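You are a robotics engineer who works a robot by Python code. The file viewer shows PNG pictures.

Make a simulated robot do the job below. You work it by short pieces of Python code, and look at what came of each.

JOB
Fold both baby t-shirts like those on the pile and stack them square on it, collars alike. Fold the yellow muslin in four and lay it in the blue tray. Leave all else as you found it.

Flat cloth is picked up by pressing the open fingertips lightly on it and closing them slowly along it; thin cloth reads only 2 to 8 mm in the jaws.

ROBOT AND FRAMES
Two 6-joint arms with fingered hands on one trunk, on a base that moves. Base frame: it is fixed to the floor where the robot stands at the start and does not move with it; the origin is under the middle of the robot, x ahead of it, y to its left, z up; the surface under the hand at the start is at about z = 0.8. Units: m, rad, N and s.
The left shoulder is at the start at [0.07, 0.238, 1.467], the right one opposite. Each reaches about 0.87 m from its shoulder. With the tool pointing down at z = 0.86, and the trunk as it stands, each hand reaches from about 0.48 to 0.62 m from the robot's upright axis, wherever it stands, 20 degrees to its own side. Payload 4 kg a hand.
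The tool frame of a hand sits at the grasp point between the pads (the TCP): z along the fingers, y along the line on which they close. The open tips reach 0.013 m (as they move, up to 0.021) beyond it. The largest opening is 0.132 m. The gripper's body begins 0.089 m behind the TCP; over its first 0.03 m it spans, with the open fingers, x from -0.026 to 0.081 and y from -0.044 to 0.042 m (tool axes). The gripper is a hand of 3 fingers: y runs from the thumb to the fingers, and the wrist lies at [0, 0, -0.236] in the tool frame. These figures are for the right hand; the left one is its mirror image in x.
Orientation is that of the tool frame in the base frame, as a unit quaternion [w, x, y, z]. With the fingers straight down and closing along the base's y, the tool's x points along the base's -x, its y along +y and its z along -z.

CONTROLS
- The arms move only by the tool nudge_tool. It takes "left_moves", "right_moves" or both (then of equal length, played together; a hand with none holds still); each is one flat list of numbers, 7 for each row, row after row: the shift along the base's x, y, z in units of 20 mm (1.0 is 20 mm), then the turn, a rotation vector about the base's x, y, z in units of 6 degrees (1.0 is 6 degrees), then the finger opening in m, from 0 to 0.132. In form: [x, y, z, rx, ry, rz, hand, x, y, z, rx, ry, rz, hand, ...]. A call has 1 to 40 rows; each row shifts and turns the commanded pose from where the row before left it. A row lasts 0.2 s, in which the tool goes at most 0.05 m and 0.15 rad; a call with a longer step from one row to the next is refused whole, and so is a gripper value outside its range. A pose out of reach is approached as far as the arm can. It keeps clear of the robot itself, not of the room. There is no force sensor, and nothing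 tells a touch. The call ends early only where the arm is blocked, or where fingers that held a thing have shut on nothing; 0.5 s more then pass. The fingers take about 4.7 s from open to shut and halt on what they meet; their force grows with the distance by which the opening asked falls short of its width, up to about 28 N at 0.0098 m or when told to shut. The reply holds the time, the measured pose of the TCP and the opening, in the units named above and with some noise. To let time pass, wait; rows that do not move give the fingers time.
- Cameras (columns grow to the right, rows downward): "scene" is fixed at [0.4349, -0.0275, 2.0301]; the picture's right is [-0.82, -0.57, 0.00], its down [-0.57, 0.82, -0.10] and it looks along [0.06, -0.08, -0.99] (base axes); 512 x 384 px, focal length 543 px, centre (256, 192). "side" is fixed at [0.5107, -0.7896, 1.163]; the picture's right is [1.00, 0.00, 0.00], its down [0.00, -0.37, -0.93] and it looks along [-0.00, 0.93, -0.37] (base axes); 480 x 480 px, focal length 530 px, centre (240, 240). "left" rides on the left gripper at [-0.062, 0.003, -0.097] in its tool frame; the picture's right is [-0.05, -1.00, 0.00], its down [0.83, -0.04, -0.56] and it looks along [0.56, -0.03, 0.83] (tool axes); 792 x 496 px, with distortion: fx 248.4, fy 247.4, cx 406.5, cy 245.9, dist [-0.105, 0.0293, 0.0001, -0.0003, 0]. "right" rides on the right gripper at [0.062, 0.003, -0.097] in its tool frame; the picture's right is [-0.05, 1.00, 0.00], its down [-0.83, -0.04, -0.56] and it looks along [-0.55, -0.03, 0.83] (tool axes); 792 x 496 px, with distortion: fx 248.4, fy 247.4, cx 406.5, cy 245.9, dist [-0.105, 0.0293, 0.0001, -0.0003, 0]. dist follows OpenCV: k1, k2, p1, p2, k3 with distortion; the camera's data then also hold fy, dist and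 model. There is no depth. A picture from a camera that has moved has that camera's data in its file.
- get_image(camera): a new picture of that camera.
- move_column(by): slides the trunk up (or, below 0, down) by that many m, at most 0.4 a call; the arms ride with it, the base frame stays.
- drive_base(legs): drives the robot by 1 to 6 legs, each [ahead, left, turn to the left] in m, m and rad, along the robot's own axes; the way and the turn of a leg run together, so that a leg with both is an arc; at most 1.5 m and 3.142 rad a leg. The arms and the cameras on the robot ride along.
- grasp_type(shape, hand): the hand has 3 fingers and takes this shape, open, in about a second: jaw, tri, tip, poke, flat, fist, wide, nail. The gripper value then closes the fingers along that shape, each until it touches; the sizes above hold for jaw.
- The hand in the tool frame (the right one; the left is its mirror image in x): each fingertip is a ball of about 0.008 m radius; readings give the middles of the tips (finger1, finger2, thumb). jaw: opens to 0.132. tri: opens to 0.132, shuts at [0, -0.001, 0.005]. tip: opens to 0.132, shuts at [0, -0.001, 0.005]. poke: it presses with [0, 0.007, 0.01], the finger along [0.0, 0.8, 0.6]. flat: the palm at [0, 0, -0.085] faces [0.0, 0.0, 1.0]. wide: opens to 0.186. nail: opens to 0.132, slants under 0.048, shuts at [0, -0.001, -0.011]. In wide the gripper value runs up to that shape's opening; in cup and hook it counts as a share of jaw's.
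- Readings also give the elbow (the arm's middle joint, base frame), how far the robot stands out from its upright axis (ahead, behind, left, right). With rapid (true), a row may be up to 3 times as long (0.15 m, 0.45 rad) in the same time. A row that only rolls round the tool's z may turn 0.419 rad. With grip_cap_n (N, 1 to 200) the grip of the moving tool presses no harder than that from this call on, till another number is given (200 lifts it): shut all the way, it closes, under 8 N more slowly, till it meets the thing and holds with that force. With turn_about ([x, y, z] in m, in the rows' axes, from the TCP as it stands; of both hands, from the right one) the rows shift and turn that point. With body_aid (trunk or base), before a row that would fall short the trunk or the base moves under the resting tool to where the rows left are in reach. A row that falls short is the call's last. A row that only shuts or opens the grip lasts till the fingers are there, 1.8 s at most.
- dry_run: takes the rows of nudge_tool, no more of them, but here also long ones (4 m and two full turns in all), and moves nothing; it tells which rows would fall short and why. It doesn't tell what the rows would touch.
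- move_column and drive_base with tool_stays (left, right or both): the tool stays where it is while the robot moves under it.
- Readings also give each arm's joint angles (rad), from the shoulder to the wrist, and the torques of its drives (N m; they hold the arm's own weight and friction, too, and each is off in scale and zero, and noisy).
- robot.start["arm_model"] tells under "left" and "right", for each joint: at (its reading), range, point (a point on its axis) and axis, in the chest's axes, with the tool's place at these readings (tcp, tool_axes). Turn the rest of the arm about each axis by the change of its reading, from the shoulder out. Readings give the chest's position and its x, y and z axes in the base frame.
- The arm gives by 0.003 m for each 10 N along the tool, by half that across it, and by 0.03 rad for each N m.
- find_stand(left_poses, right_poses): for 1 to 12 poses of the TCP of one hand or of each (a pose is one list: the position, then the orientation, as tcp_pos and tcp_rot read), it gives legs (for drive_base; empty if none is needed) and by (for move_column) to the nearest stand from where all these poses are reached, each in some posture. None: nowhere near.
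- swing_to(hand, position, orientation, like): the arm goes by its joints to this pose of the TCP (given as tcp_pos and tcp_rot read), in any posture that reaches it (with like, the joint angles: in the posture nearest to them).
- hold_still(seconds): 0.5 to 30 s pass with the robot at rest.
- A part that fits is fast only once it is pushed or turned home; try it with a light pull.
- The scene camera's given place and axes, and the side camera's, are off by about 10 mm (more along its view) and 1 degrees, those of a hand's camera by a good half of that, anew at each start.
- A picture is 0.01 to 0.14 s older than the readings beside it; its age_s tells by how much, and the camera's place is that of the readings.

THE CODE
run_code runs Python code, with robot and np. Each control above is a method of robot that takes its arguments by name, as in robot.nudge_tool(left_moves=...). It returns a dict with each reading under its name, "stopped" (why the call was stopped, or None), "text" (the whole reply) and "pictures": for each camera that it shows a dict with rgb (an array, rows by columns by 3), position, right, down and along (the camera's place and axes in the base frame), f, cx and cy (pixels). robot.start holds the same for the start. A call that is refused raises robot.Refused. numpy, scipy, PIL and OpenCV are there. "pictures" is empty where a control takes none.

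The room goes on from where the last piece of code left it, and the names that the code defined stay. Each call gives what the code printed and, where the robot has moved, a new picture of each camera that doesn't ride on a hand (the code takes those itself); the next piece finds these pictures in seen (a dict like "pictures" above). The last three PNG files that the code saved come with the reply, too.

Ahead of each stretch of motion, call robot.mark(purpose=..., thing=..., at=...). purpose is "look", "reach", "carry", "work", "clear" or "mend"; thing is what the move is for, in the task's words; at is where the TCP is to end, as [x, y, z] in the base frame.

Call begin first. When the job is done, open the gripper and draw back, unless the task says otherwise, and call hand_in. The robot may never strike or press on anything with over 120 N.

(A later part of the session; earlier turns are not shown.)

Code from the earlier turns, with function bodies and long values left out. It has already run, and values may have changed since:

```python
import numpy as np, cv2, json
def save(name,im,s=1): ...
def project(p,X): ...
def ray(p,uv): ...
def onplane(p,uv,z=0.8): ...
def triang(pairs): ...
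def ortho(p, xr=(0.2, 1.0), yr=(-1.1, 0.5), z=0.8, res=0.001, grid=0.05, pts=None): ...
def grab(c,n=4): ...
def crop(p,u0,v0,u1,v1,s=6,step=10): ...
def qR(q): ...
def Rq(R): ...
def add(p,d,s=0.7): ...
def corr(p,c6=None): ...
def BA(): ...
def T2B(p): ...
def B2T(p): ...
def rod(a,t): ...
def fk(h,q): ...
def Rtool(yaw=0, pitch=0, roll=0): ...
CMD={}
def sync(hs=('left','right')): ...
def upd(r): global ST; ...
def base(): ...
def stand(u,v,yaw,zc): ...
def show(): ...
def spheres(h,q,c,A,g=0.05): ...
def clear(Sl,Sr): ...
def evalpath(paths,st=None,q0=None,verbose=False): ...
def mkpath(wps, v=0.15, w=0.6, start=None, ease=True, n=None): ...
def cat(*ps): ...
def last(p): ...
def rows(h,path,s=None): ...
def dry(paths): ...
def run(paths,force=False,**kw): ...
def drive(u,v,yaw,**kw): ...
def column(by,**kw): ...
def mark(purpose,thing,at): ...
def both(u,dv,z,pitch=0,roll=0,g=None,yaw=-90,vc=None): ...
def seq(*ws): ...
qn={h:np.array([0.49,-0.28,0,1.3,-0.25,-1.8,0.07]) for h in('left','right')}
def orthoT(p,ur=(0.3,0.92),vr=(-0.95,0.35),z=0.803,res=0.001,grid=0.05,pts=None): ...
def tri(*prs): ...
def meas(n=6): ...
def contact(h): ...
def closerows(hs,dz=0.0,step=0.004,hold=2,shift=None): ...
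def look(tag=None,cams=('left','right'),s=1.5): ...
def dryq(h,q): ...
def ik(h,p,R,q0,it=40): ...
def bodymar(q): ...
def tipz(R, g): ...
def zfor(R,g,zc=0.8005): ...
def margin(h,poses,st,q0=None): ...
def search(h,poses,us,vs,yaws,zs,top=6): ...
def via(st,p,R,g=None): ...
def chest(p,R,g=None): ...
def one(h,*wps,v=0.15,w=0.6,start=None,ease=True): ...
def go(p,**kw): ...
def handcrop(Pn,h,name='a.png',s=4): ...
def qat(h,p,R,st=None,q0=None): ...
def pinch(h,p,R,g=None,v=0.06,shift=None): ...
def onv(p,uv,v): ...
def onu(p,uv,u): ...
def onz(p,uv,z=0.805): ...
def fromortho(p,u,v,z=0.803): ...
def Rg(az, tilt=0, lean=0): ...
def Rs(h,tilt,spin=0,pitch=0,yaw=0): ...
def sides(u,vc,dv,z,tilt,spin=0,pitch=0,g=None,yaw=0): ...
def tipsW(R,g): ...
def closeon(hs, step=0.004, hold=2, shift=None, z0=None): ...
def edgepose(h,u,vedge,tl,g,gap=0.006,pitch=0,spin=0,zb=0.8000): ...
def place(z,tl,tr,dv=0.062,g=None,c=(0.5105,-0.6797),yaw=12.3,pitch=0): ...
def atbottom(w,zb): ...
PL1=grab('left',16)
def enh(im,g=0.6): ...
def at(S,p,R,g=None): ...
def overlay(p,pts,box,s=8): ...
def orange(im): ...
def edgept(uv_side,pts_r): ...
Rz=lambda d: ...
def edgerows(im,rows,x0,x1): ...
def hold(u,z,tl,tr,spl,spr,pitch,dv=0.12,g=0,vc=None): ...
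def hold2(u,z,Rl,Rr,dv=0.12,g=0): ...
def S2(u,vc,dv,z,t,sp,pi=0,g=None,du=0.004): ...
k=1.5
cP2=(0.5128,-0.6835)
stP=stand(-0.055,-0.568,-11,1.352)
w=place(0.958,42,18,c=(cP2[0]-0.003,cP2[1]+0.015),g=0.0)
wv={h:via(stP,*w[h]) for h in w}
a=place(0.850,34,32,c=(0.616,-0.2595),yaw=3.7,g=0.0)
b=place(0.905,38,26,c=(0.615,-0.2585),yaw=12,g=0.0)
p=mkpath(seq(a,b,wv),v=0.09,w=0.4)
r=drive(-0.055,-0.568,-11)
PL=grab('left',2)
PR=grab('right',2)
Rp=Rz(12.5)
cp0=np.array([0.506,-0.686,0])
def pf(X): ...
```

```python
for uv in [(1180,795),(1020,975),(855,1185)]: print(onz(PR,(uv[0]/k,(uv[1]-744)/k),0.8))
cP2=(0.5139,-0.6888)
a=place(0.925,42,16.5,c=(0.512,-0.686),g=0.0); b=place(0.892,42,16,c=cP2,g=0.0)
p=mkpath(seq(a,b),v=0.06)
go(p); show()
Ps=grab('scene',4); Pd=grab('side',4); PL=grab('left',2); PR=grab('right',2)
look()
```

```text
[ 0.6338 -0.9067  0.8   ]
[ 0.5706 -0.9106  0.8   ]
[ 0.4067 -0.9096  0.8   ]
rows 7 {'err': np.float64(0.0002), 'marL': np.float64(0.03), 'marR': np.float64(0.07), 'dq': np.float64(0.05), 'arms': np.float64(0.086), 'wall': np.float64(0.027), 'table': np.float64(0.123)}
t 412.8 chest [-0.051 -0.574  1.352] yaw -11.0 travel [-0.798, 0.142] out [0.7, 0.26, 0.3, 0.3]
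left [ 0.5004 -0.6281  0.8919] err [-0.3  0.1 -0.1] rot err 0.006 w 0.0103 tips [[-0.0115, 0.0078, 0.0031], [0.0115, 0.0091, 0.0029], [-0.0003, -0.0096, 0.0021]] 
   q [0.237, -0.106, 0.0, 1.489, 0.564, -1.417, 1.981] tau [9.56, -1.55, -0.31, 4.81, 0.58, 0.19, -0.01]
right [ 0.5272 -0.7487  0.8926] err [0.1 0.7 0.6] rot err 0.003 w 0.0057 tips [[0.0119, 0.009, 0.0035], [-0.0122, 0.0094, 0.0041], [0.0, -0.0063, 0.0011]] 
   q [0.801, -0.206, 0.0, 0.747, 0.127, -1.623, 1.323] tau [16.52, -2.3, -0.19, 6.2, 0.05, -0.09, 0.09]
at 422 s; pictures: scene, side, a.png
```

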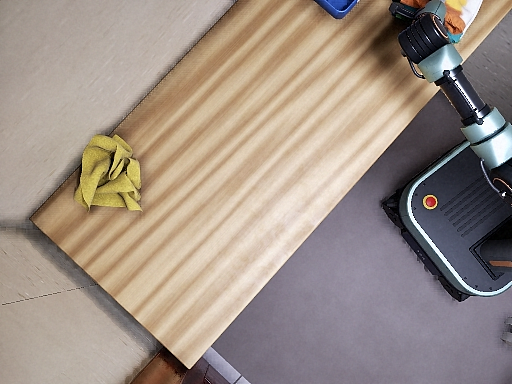

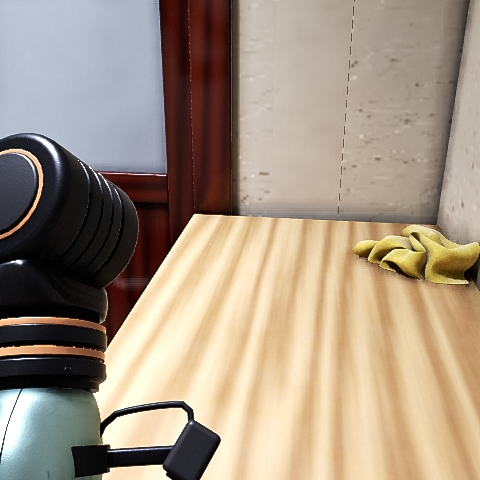

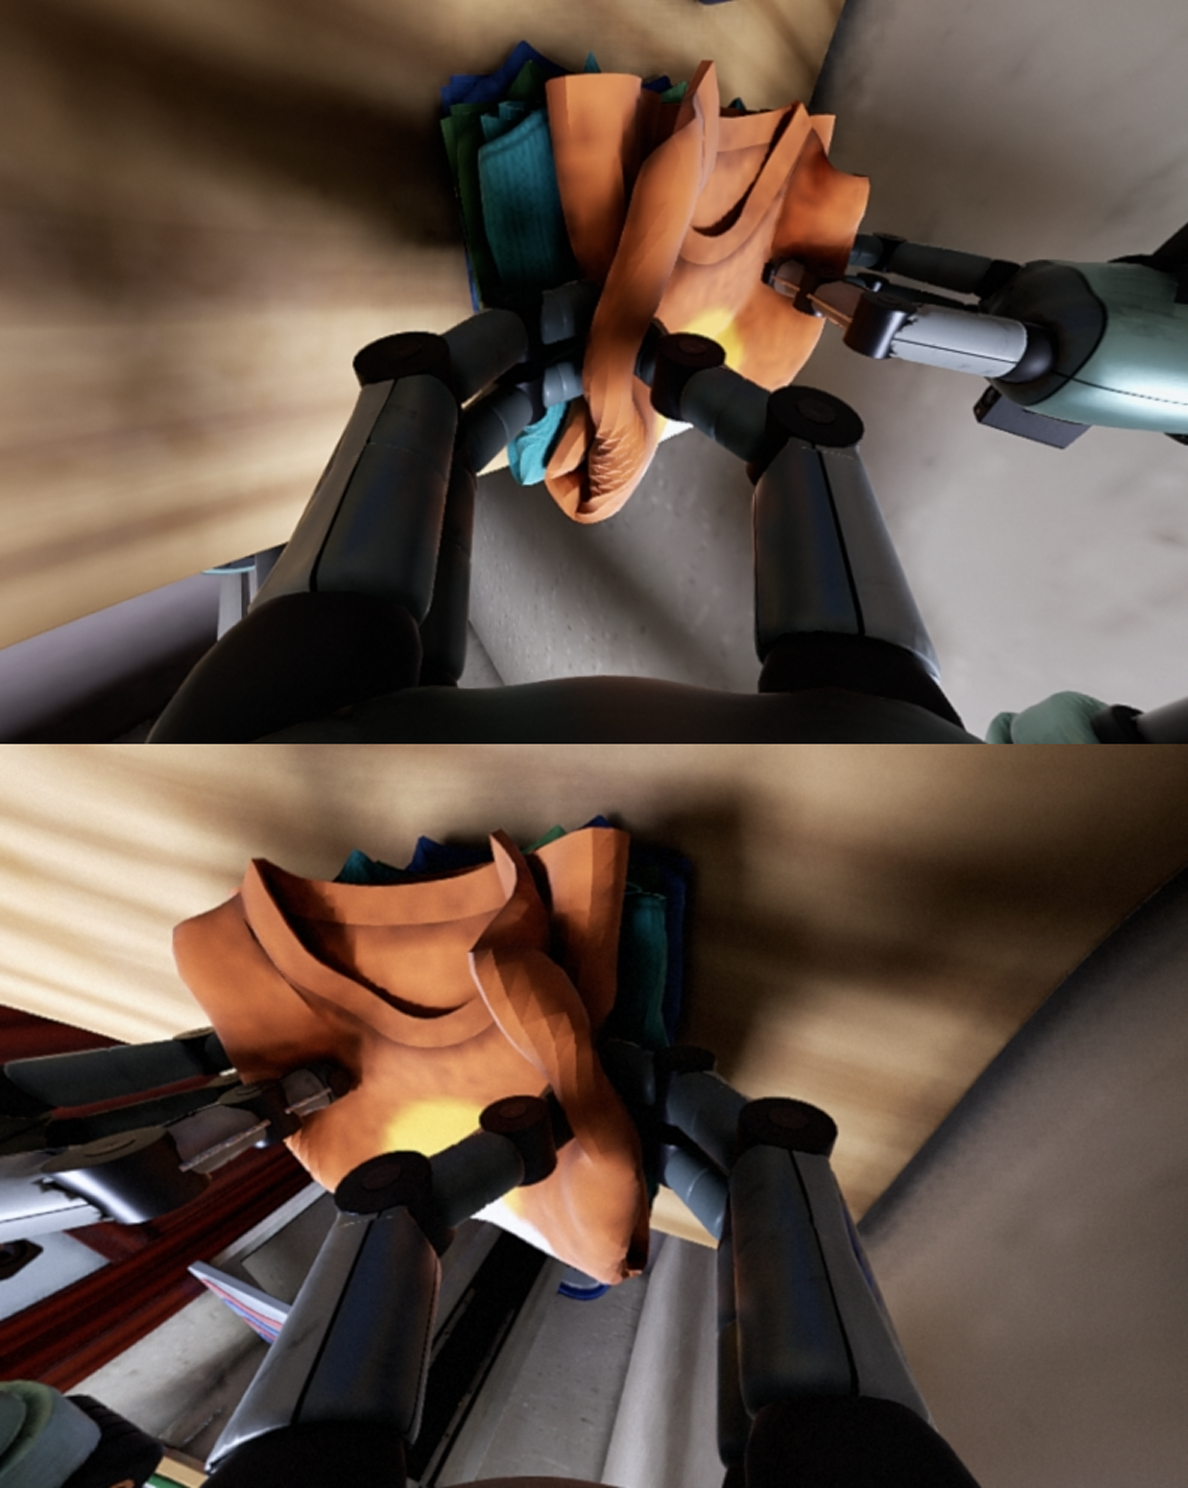

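```python
a=place(0.882,42,16,c=cP2,g=0.0)
p=mkpath(seq(a),v=0.04); go(p)
b=atbottom(place(0.88,40,15,dv=0.067,c=cP2,g=0.020),0.8655)
c=atbottom(place(0.88,36,12,dv=0.078,c=cP2,g=0.034),0.866)
d=atbottom(place(0.88,33,10,dv=0.087,c=cP2,g=0.038),0.872)
e=atbottom(place(0.88,28,8,dv=0.090,c=cP2,g=0.038),0.915)
p=mkpath(seq(b,c,d,e),v=0.06)
print(evalpath(p)[0])
mark('clear','let go of the orange baby t-shirt on the pile',e['left'][0])
go(p); show()
Ps=grab('scene',4); Pd=grab('side',4); PL=grab('left',2); PR=grab('right',2)
look()
```

```text
rows 3 {'err': np.float64(0.0001), 'marL': np.float64(0.03), 'marR': np.float64(0.1), 'dq': np.float64(0.02), 'arms': np.float64(0.086), 'wall': np.float64(0.028), 'table': np.float64(0.113)}
{'err': np.float64(0.0002), 'marL': np.float64(-0.02), 'marR': np.float64(0.08), 'dq': np.float64(0.05), 'arms': np.float64(0.078), 'wall': np.float64(0.026), 'table': np.float64(0.114)}
rows 12 {'err': np.float64(0.0002), 'marL': np.float64(-0.02), 'marR': np.float64(0.08), 'dq': np.float64(0.05), 'arms': np.float64(0.078), 'wall': np.float64(0.026), 'table': np.float64(0.114)}
t 429.4 chest [-0.051 -0.574  1.352] yaw -11.0 travel [-0.798, 0.142] out [0.71, 0.26, 0.3, 0.3]
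left [ 0.495  -0.6004  0.9405] err [0.2 0.4 0.4] rot err 0.002 w 0.0389 tips [[-0.0116, 0.0266, 0.005], [0.0126, 0.0268, 0.0051], [-0.0002, -0.0277, 0.0035]] 
   q [0.309, -0.178, 0.0, 1.646, 0.271, -1.733, 2.089] tau [10.72, -3.18, -0.42, 3.89, 0.54, 0.05, 0.08]
right [ 0.533  -0.7765  0.9314] err [-0.1  0.2 -0.3] rot err 0.006 w 0.0367 tips [[0.0124, 0.0266, 0.0047], [-0.0122, 0.0268, 0.0045], [-0.0003, -0.028, 0.0042]] 
   q [0.789, -0.225, 0.0, 0.909, -0.021, -1.742, 1.33] tau [17.16, -3.46, -0.23, 6.24, 0.14, -0.04, 0.08]
at 429 s; pictures: scene, side, a.png
```

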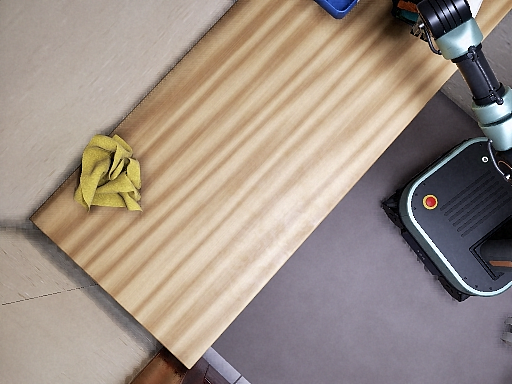

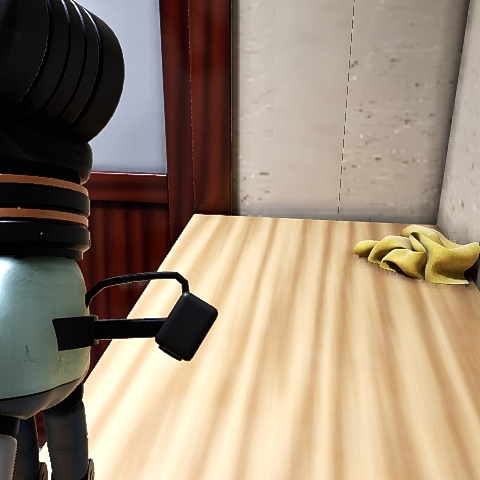

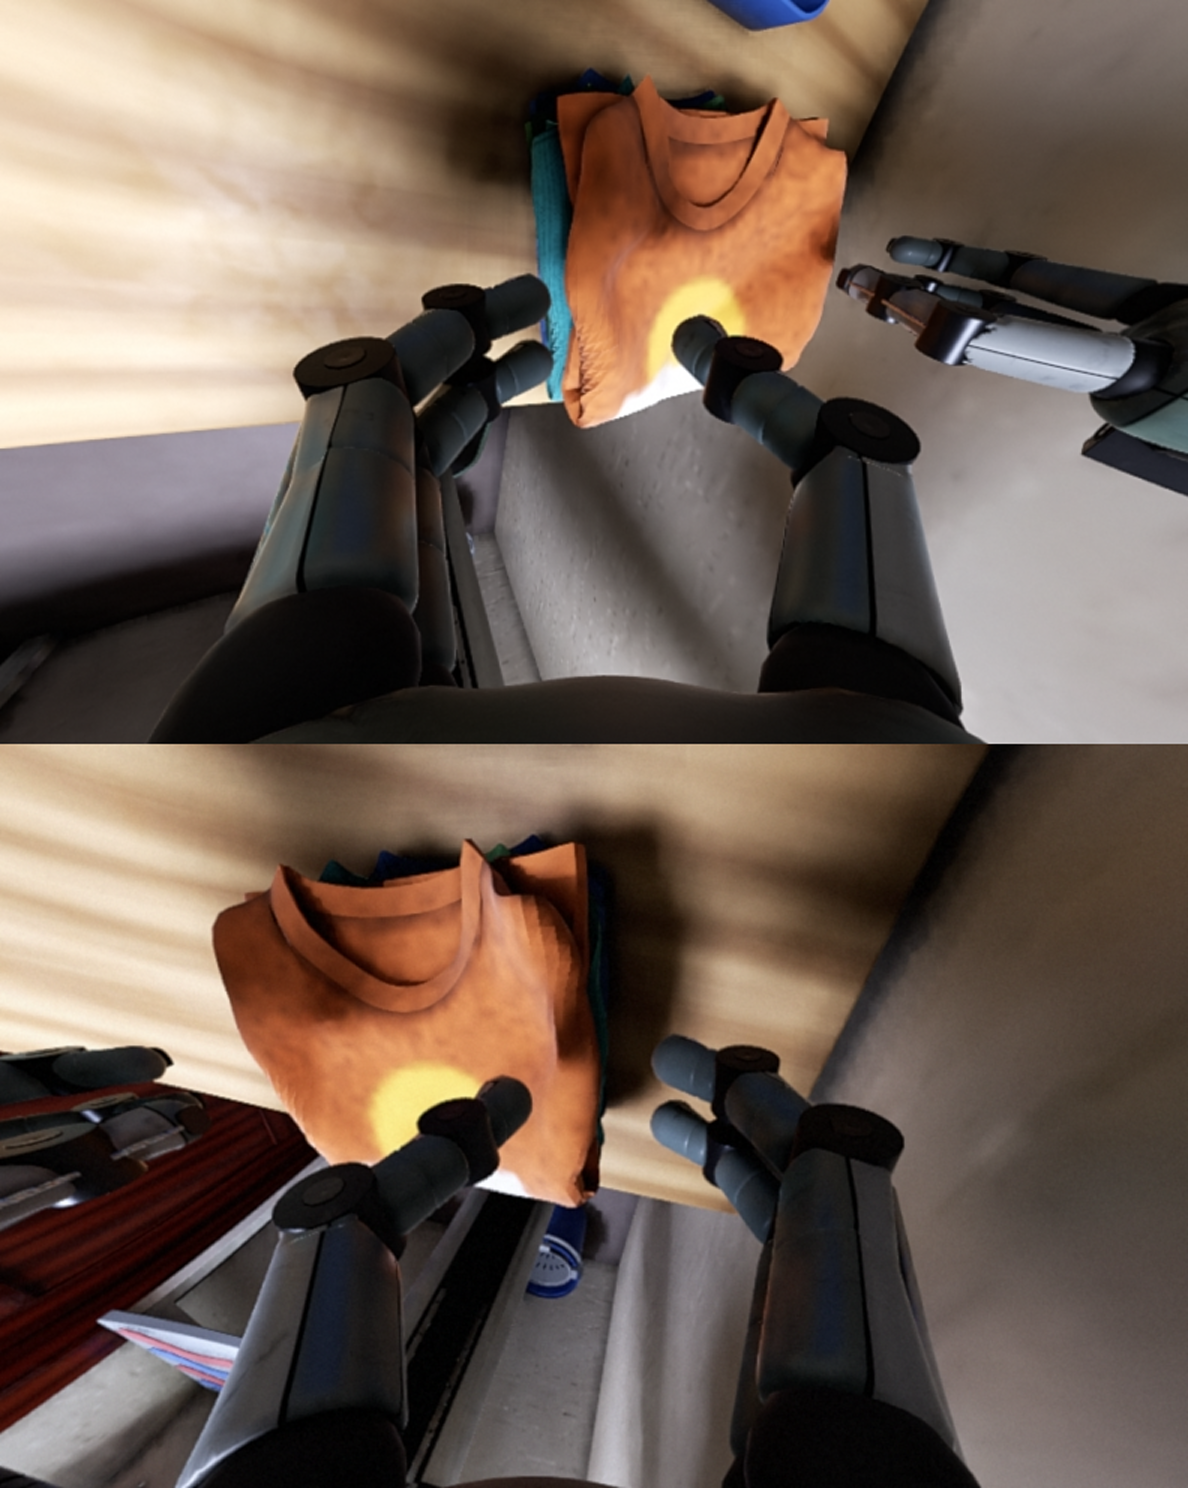

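```python
print('collar L',pf(tri((PL,(647/k,75/k)),(PR,(281/k,(865-744)/k)))[0]))
print('collar R',pf(tri((PL,(777/k,97/k)),(PR,(469/k,(839-744)/k)))[0]))
print('hem R',pf(tri((PL,(828/k,120/k)),(PR,(584/k,(843-744)/k)))[0]))
print('hem L',pf(tri((PL,(558/k,97/k)),(PR,(247/k,(893-744)/k)))[0]))
print('crease L',pf(onz(PL,(580/k,427/k),0.885)),'crease R',pf(onz(PR,(580/k,(1205-744)/k),0.885)))
Ps=grab('scene',12); Pd=grab('side',12)
save('a.png',orthoT(Ps,(0.65,0.90),(-0.01,0.26),0.825,0.00025,0.02),1)
save('b.png',crop(Pd,340,205,480,300,8,10),1)
save('c.png',PL1['rgb'],1.5)
```

```text
collar L [0.0854 0.0385 0.8745]
collar R [ 0.0856 -0.0436  0.8688]
hem R [ 0.0795 -0.0876  0.8704]
hem L [0.0767 0.0726 0.8657]
crease L [-0.0807  0.0702  0.885 ] crease R [-0.0884 -0.0703  0.885 ]
at 429 s; pictures: a.png, b.png, c.png
```

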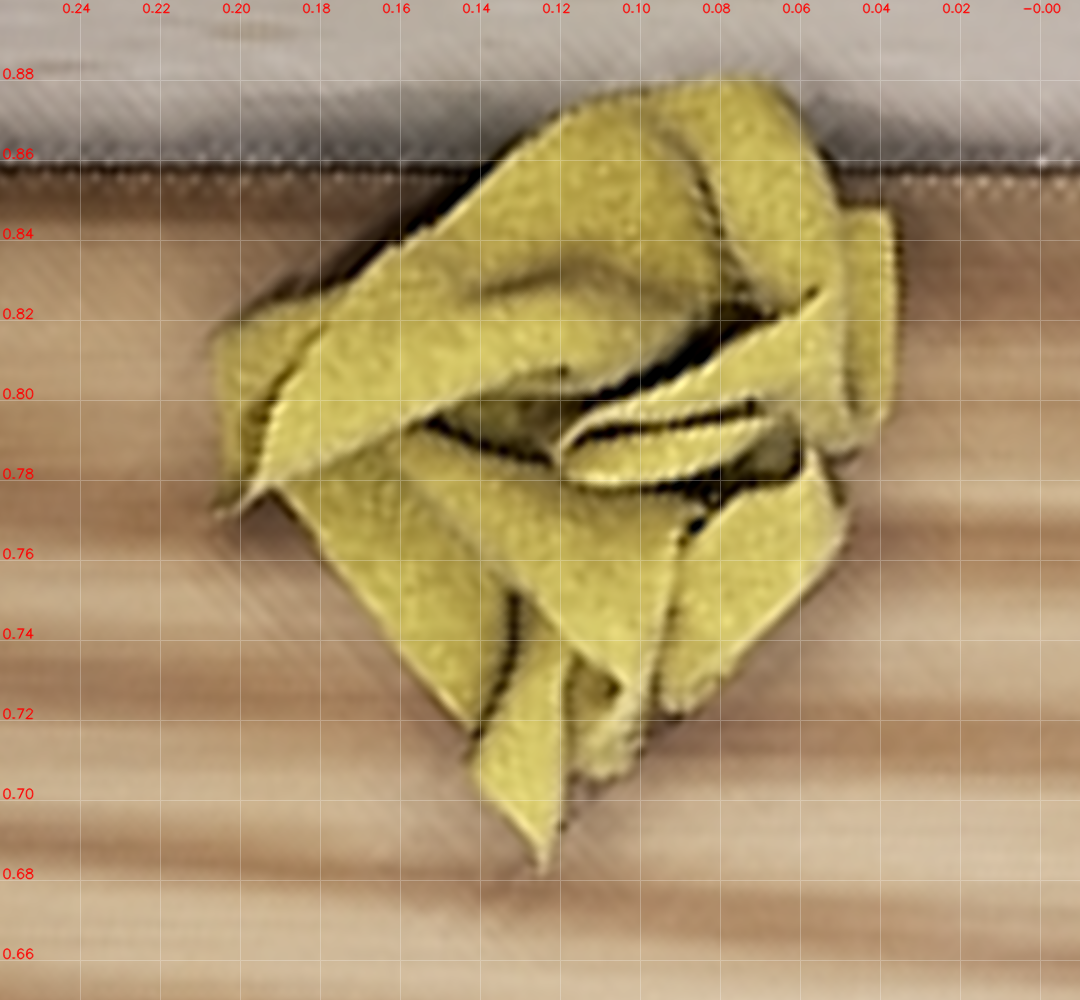

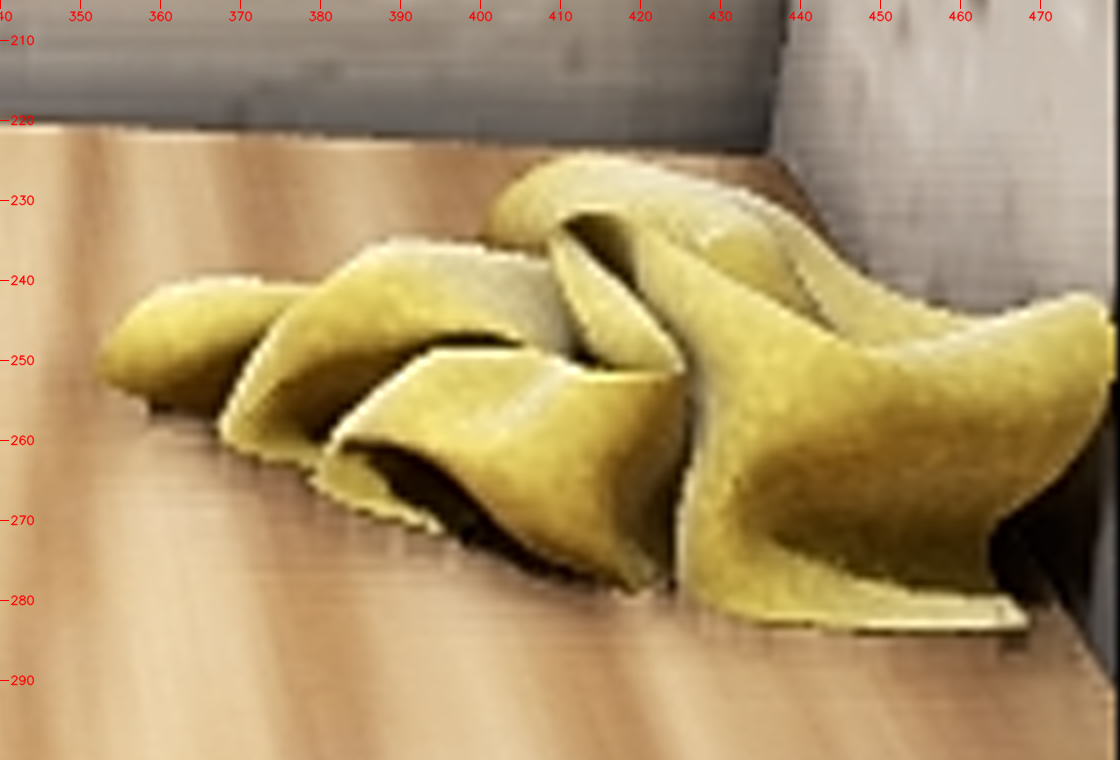

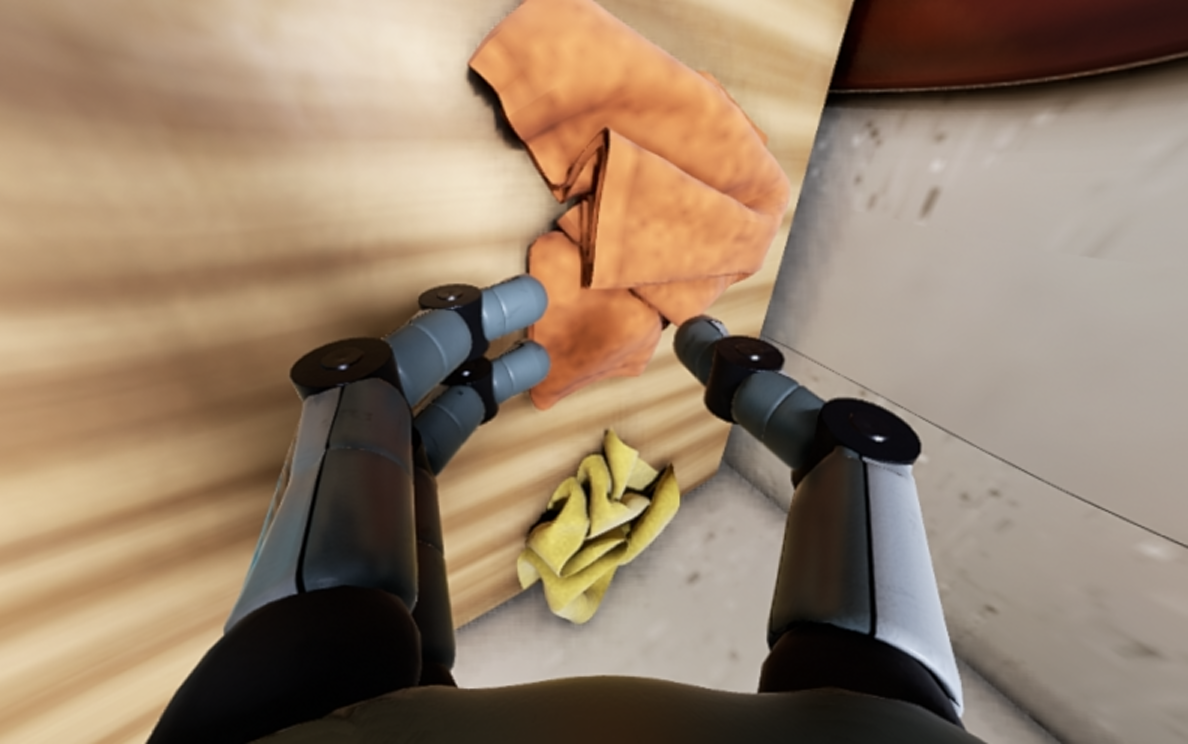

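```python
save('a.png',crop(PL1,330,275,470,425,7,10),1)
```

```text
at 429 s; pictures: a.png
```

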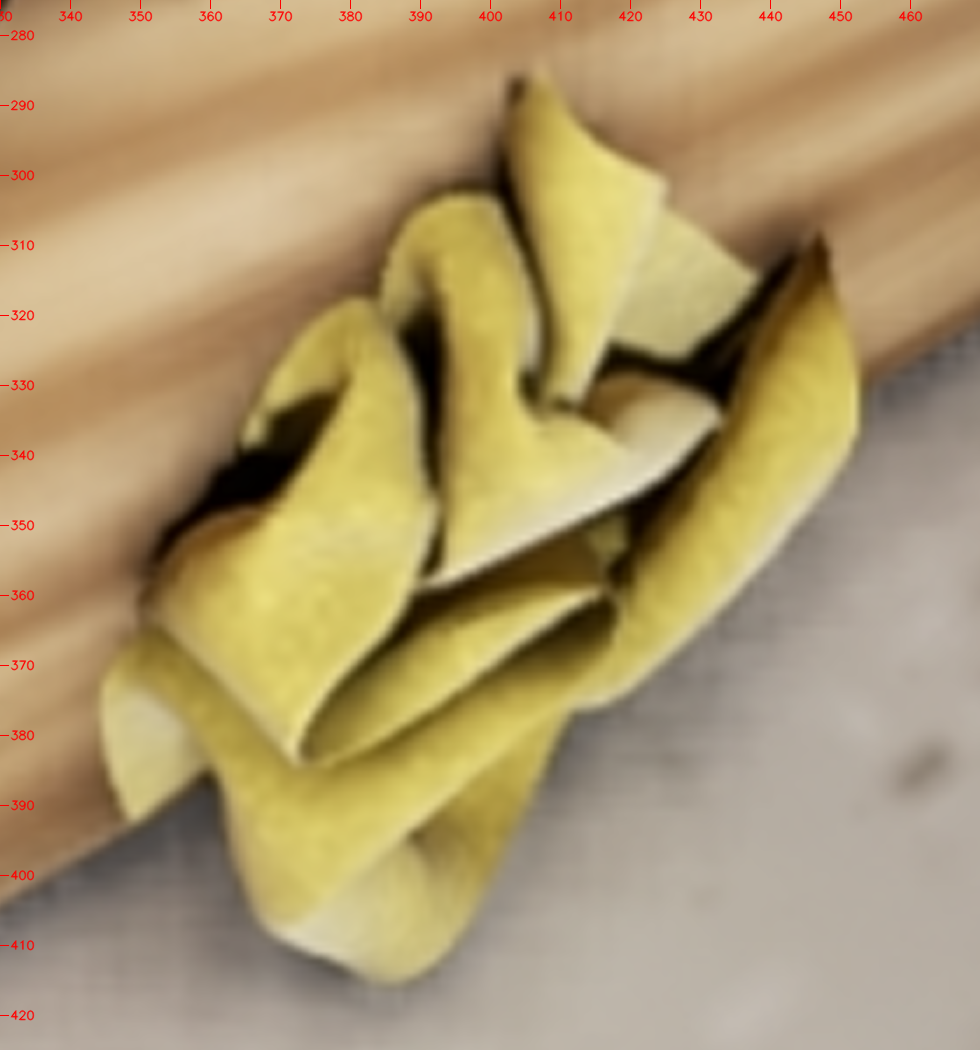

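```python
print('tip near',tri((PL1,(407,285)),(Pd,(352.5,249))))
print('tip near scene',fromortho(Ps,0.683,0.124,0.825))
print('tip near',tri((PL1,(407,285)),(Ps,fromortho(Ps,0.683,0.124,0.825))))
print('tip left',tri((PL1,(447,308)),(Ps,fromortho(Ps,0.771,0.205,0.825))))
print('flat',tri((PL1,(349,392)),(Pd,(468,282))),tri((Ps,fromortho(Ps,0.847,0.037,0.825)),(Pd,(468,282))))
GR=(np.array([0.835,0.047,0.815]),Rs('right',22,0,32))
PRr=(np.array([0.775,0.005,0.905]),Rs('right',22,0,32))
GL=(np.array([0.70,0.125,0.82]),Rs('left',5,0,20))
PLl=(np.array([0.67,0.15,0.91]),Rs('left',5,0,20))
for u,v,yaw in [(0.07,-0.07,12),(0.075,-0.1,15),(0.09,-0.05,5),(0.06,-0.12,20),(0.10,-0.04,0)]:
    for zc in (1.30,1.352,1.40):
        S=stand(u,v,yaw,zc)
        r,q=evalpath({'left':[PLl+(0.04,)],'right':[PRr+(0.04,)]},S,qn)
        print(u,v,yaw,zc,round(margin('right',[PRr,GR],S),2),round(margin('left',[PLl,GL],S),2),r['arms'],r['wall'])
```

```text
tip near (array([0.6845, 0.125 , 0.811 ]), array([0.0034, 0.0034]))
tip near scene [142.09464283 210.57016643]
tip near (array([0.6867, 0.126 , 0.8052]), array([0.0005, 0.0005]))
tip left (array([0.777 , 0.2085, 0.8024]), array([0.0002, 0.0002]))
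flat (array([0.8528, 0.0385, 0.8036]), array([0.0014, 0.0014])) (array([0.8531, 0.0372, 0.8057]), array([0.0004, 0.0004]))
0.07 -0.07 12 1.3 -0.23 -0.05 0.091 0.083
0.07 -0.07 12 1.352 -0.51 -0.04 0.091 0.083
0.07 -0.07 12 1.4 -0.84 -0.2 0.091 0.083
0.075 -0.1 15 1.3 -0.18 -0.03 0.091 0.083
0.075 -0.1 15 1.352 -0.46 -0.02 0.091 0.083
0.075 -0.1 15 1.4 -0.8 -0.09 0.091 0.083
0.09 -0.05 5 1.3 -0.29 -0.01 0.091 0.072
0.09 -0.05 5 1.352 -0.57 -0.01 0.091 0.072
0.09 -0.05 5 1.4 -0.89 0.0 0.091 0.072
0.06 -0.12 20 1.3 -0.19 -0.03 0.091 0.083
0.06 -0.12 20 1.352 -0.46 -0.32 0.091 0.083
0.06 -0.12 20 1.4 -0.79 -0.47 0.091 0.083
0.1 -0.04 0 1.3 -0.3 0.03 0.101 0.067
0.1 -0.04 0 1.352 -0.71 0.04 0.091 0.067
0.1 -0.04 0 1.4 -0.98 0.05 0.091 0.067
at 429 s; pictures: none, as the robot has not moved
```

```python
S0=base()
Lend=at(S0,(0.555,0.20,0.935),Rs('left',5,0,20),0.045)
L=[at(S0,(0.545,0.115,0.965),Rs('left',24,140,5,12),0.04),at(S0,(0.55,0.16,0.965),Rs('left',16,90,10,5),0.042),at(S0,(0.553,0.19,0.95),Rs('left',9,45,15),0.045),Lend]
pR,RR,gR=CMD['right']
Rr=[(pR+[0,0.004,0.012],RR,gR),(pR+[-0.004,0.008,0.022],RR,gR),(pR+[-0.008,0.01,0.028],RR,gR),(pR+[-0.01,0.012,0.03],RR,gR)]
p=mkpath({'left':L,'right':Rr},v=0.15,w=0.7)
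print(len(p['left']),evalpath(p)[0],dry(p))
```

```text
27 {'err': np.float64(0.0001), 'marL': np.float64(-0.01), 'marR': np.float64(0.03), 'dq': np.float64(0.14), 'arms': np.float64(0.107), 'wall': np.float64(0.03), 'table': np.float64(0.182)} every row is in reach
left fingertips at the last pose, as now bent (base frame): [[0.456, -0.566, 0.927], [0.478, -0.573, 0.935], [0.485, -0.517, 0.928]]
right fingertips at the last pose, as now bent (base frame): [[0.445, -0.844, 0.953], [0.421, -0.847, 0.953], [0.428, -0.792, 0.962]]
at 429 s; pictures: scene, side
```

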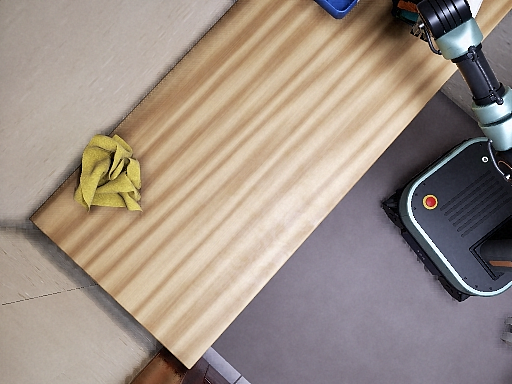

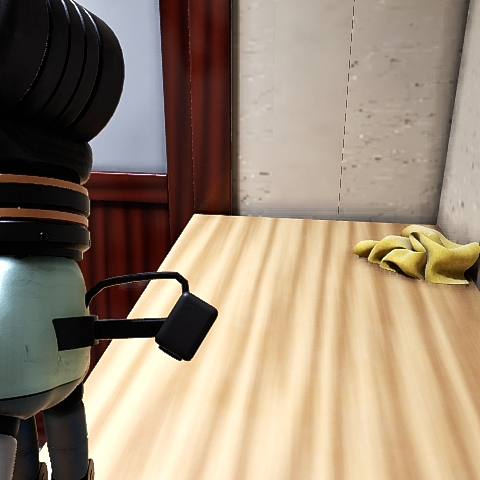

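```python
mark('reach','yellow muslin: a corner',(0.69,0.126,0.815))
go(p); show()
PsT=grab('scene',4); PLT=grab('left',3); PRT=grab('right',2)
look()
```

```text
rows 27 {'err': np.float64(0.0001), 'marL': np.float64(-0.01), 'marR': np.float64(0.03), 'dq': np.float64(0.14), 'arms': np.float64(0.107), 'wall': np.float64(0.03), 'table': np.float64(0.182)}
t 435.1 chest [-0.051 -0.574  1.352] yaw -11.0 travel [-0.798, 0.142] out [0.7, 0.26, 0.3, 0.3]
left [ 0.5344 -0.4837  0.9335] err [0.1 0.5 0.2] rot err 0.005 w 0.0447 tips [[-0.0123, 0.0302, 0.0051], [0.0118, 0.0302, 0.0051], [-0.0005, -0.0325, 0.0038]] 
   q [0.258, -0.059, 0.0, 1.751, 0.026, -1.662, -1.578] tau [9.76, 0.07, -0.23, 4.5, 0.12, 0.2, 0.03]
right [ 0.5236 -0.7641  0.9616] err [ 0.5  0.6 -0.1] rot err 0.006 w 0.0367 tips [[0.0124, 0.0266, 0.0047], [-0.0122, 0.0268, 0.0045], [-0.0003, -0.028, 0.0042]] 
   q [0.757, -0.262, 0.0, 1.051, -0.054, -1.854, 1.339] tau [15.68, -3.98, -0.29, 6.26, 0.04, -0.08, 0.09]
at 435 s; pictures: scene, side, a.png
```

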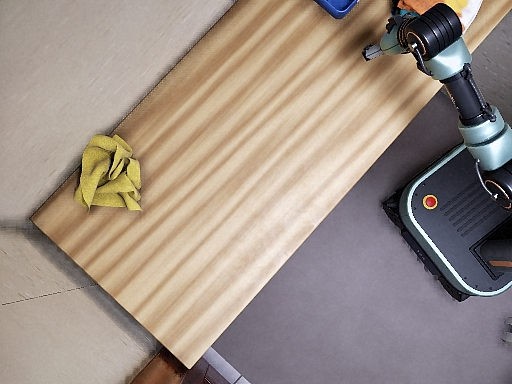

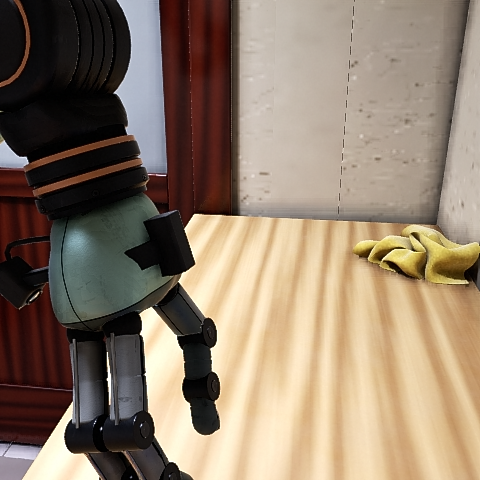

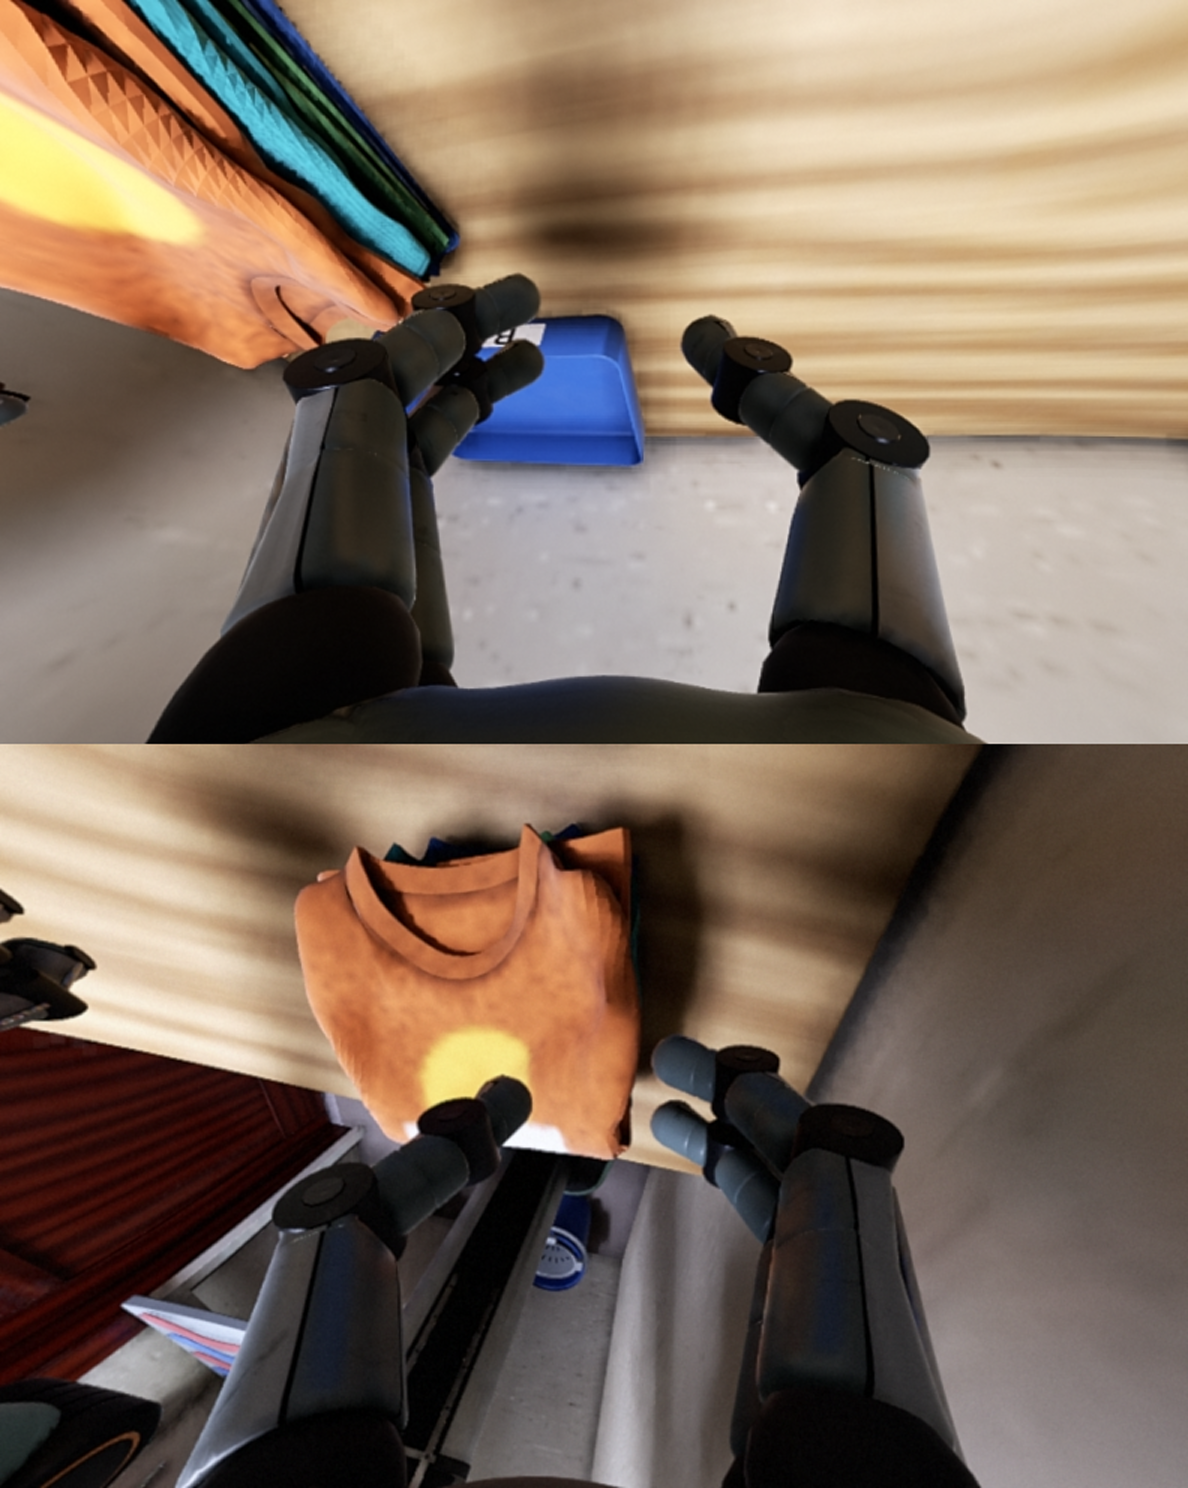

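```python
r=drive(0.09,-0.065,0); print(r['stopped']); show()
Ps=grab('scene',4); Pd=grab('side',4); PL2=grab('left',4); PR=grab('right',2)
save('a.png',PL2['rgb'],1.5); save('b.png',crop(PL2,300,150,520,350,5,10),1)
```

```text
None
t 438.3 chest [ 0.094 -0.08   1.352] yaw -0.6 travel [-0.798, 0.142] out [0.7, 0.26, 0.29, 0.31]
left [0.6538 0.1147 0.9337] err [0. 0. 0.] rot err 0.000 w 0.0449 tips [[-0.0123, 0.0302, 0.0051], [0.0118, 0.0302, 0.0051], [-0.0005, -0.0325, 0.0038]] 
   q [0.257, -0.058, 0.0, 1.752, 0.028, -1.66, -1.574] tau [10.45, 0.07, -0.13, 4.36, 0.13, 0.25, 0.12]
right [ 0.6933 -0.1633  0.962 ] err [0. 0. 0.] rot err 0.000 w 0.037 tips [[0.0124, 0.0266, 0.0047], [-0.0122, 0.0268, 0.0045], [-0.0003, -0.028, 0.0042]] 
   q [0.756, -0.262, 0.0, 1.056, -0.054, -1.857, 1.339] tau [17.12, -4.7, -0.49, 5.85, 0.14, 0.11, 0.07]
at 438 s; pictures: scene, side, a.png, b.png
```

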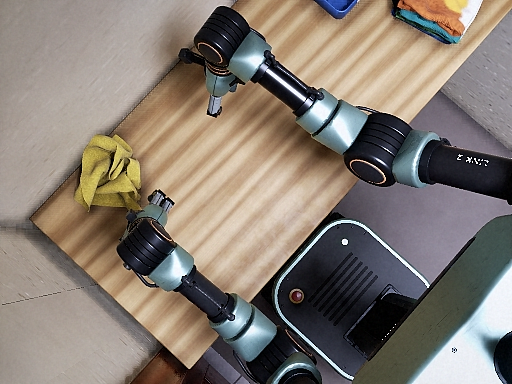

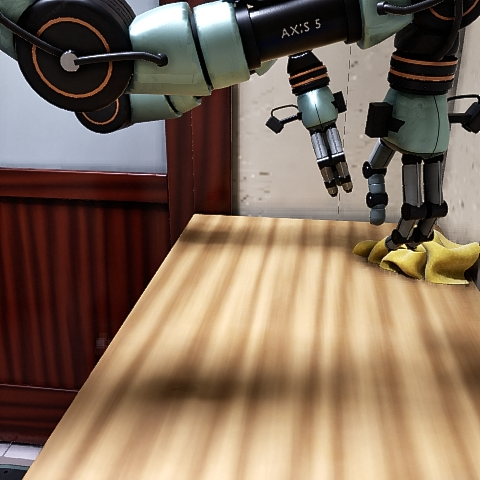

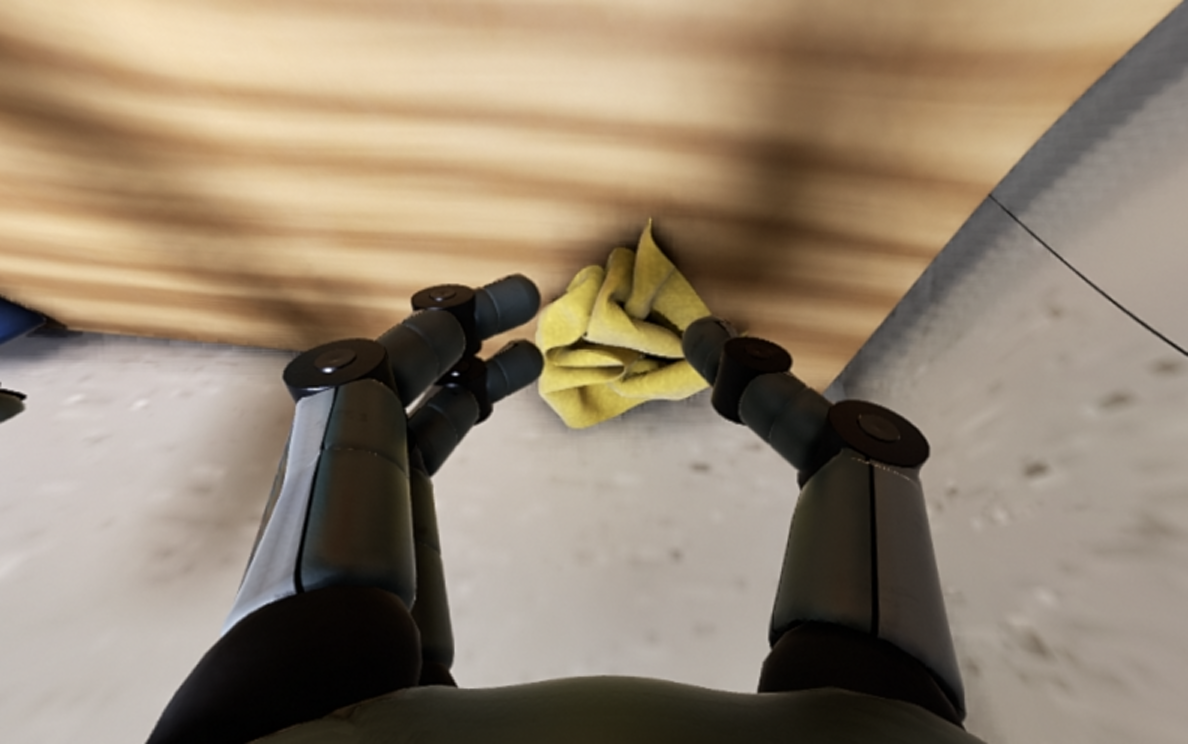

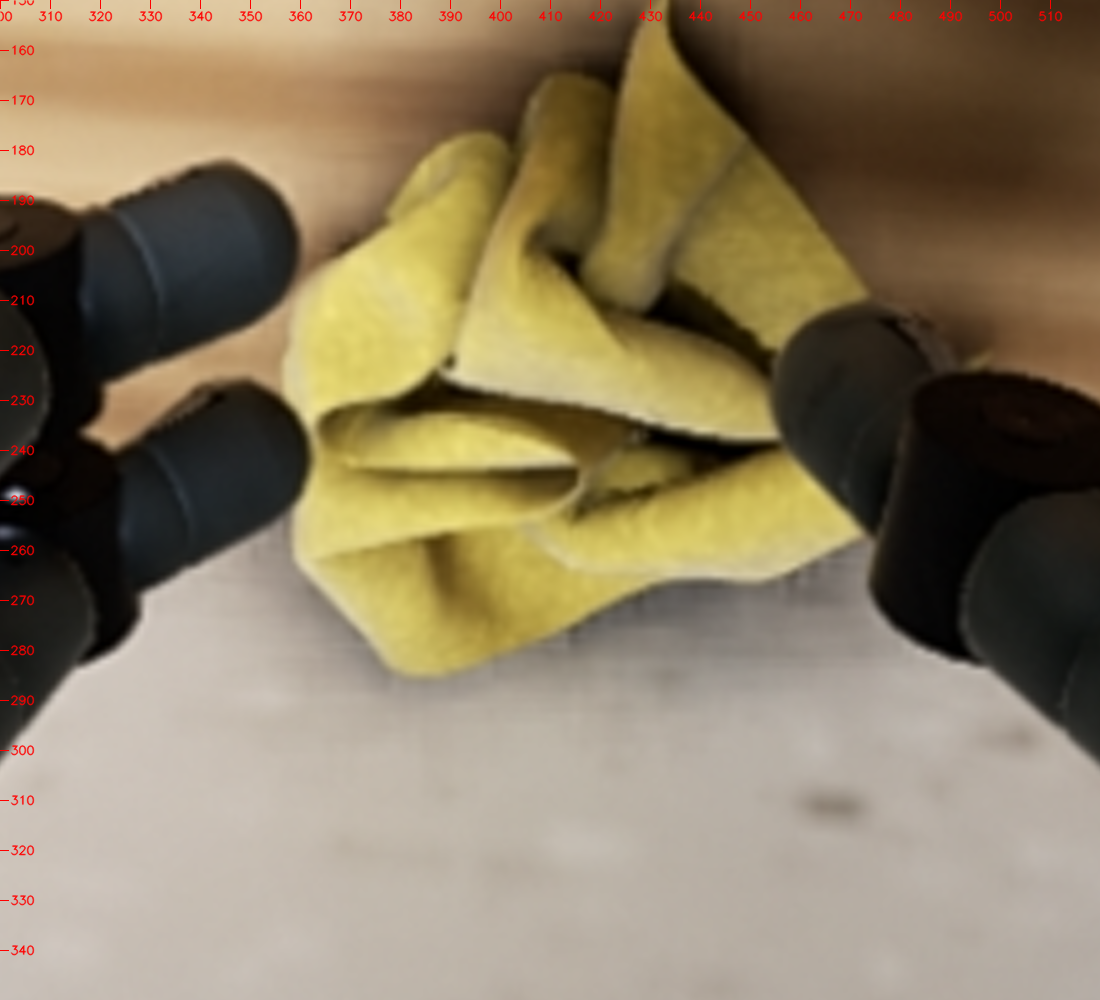

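```python
print(tri((PL2,(433.5,145)),(PL1,(407,285))),tri((PL2,(433.5,145)),(Pd,(352.5,249))))
Rm=Rs('left',5,0,24)
p=one('left',((0.658,0.128,0.860),Rm,0.040),v=0.1)
go(p); 
PL3=grab('left',4); Pd=grab('side',4)
save('a.png',PL3['rgb'],1.5); save('b.png',crop(PL3,310,120,530,330,5,10),1)
```

```text
(array([0.6849, 0.1246, 0.8073]), array([0.0008, 0.0008])) (array([0.6844, 0.1243, 0.8134]), array([0.002, 0.002]))
rows 5 {'err': np.float64(0.0002), 'marL': np.float64(0.08), 'marR': np.float64(1.0), 'dq': np.float64(0.08), 'arms': np.float64(0.197), 'wall': np.float64(0.094), 'table': np.float64(0.105)}
at 440 s; pictures: scene, side, a.png, b.png
```

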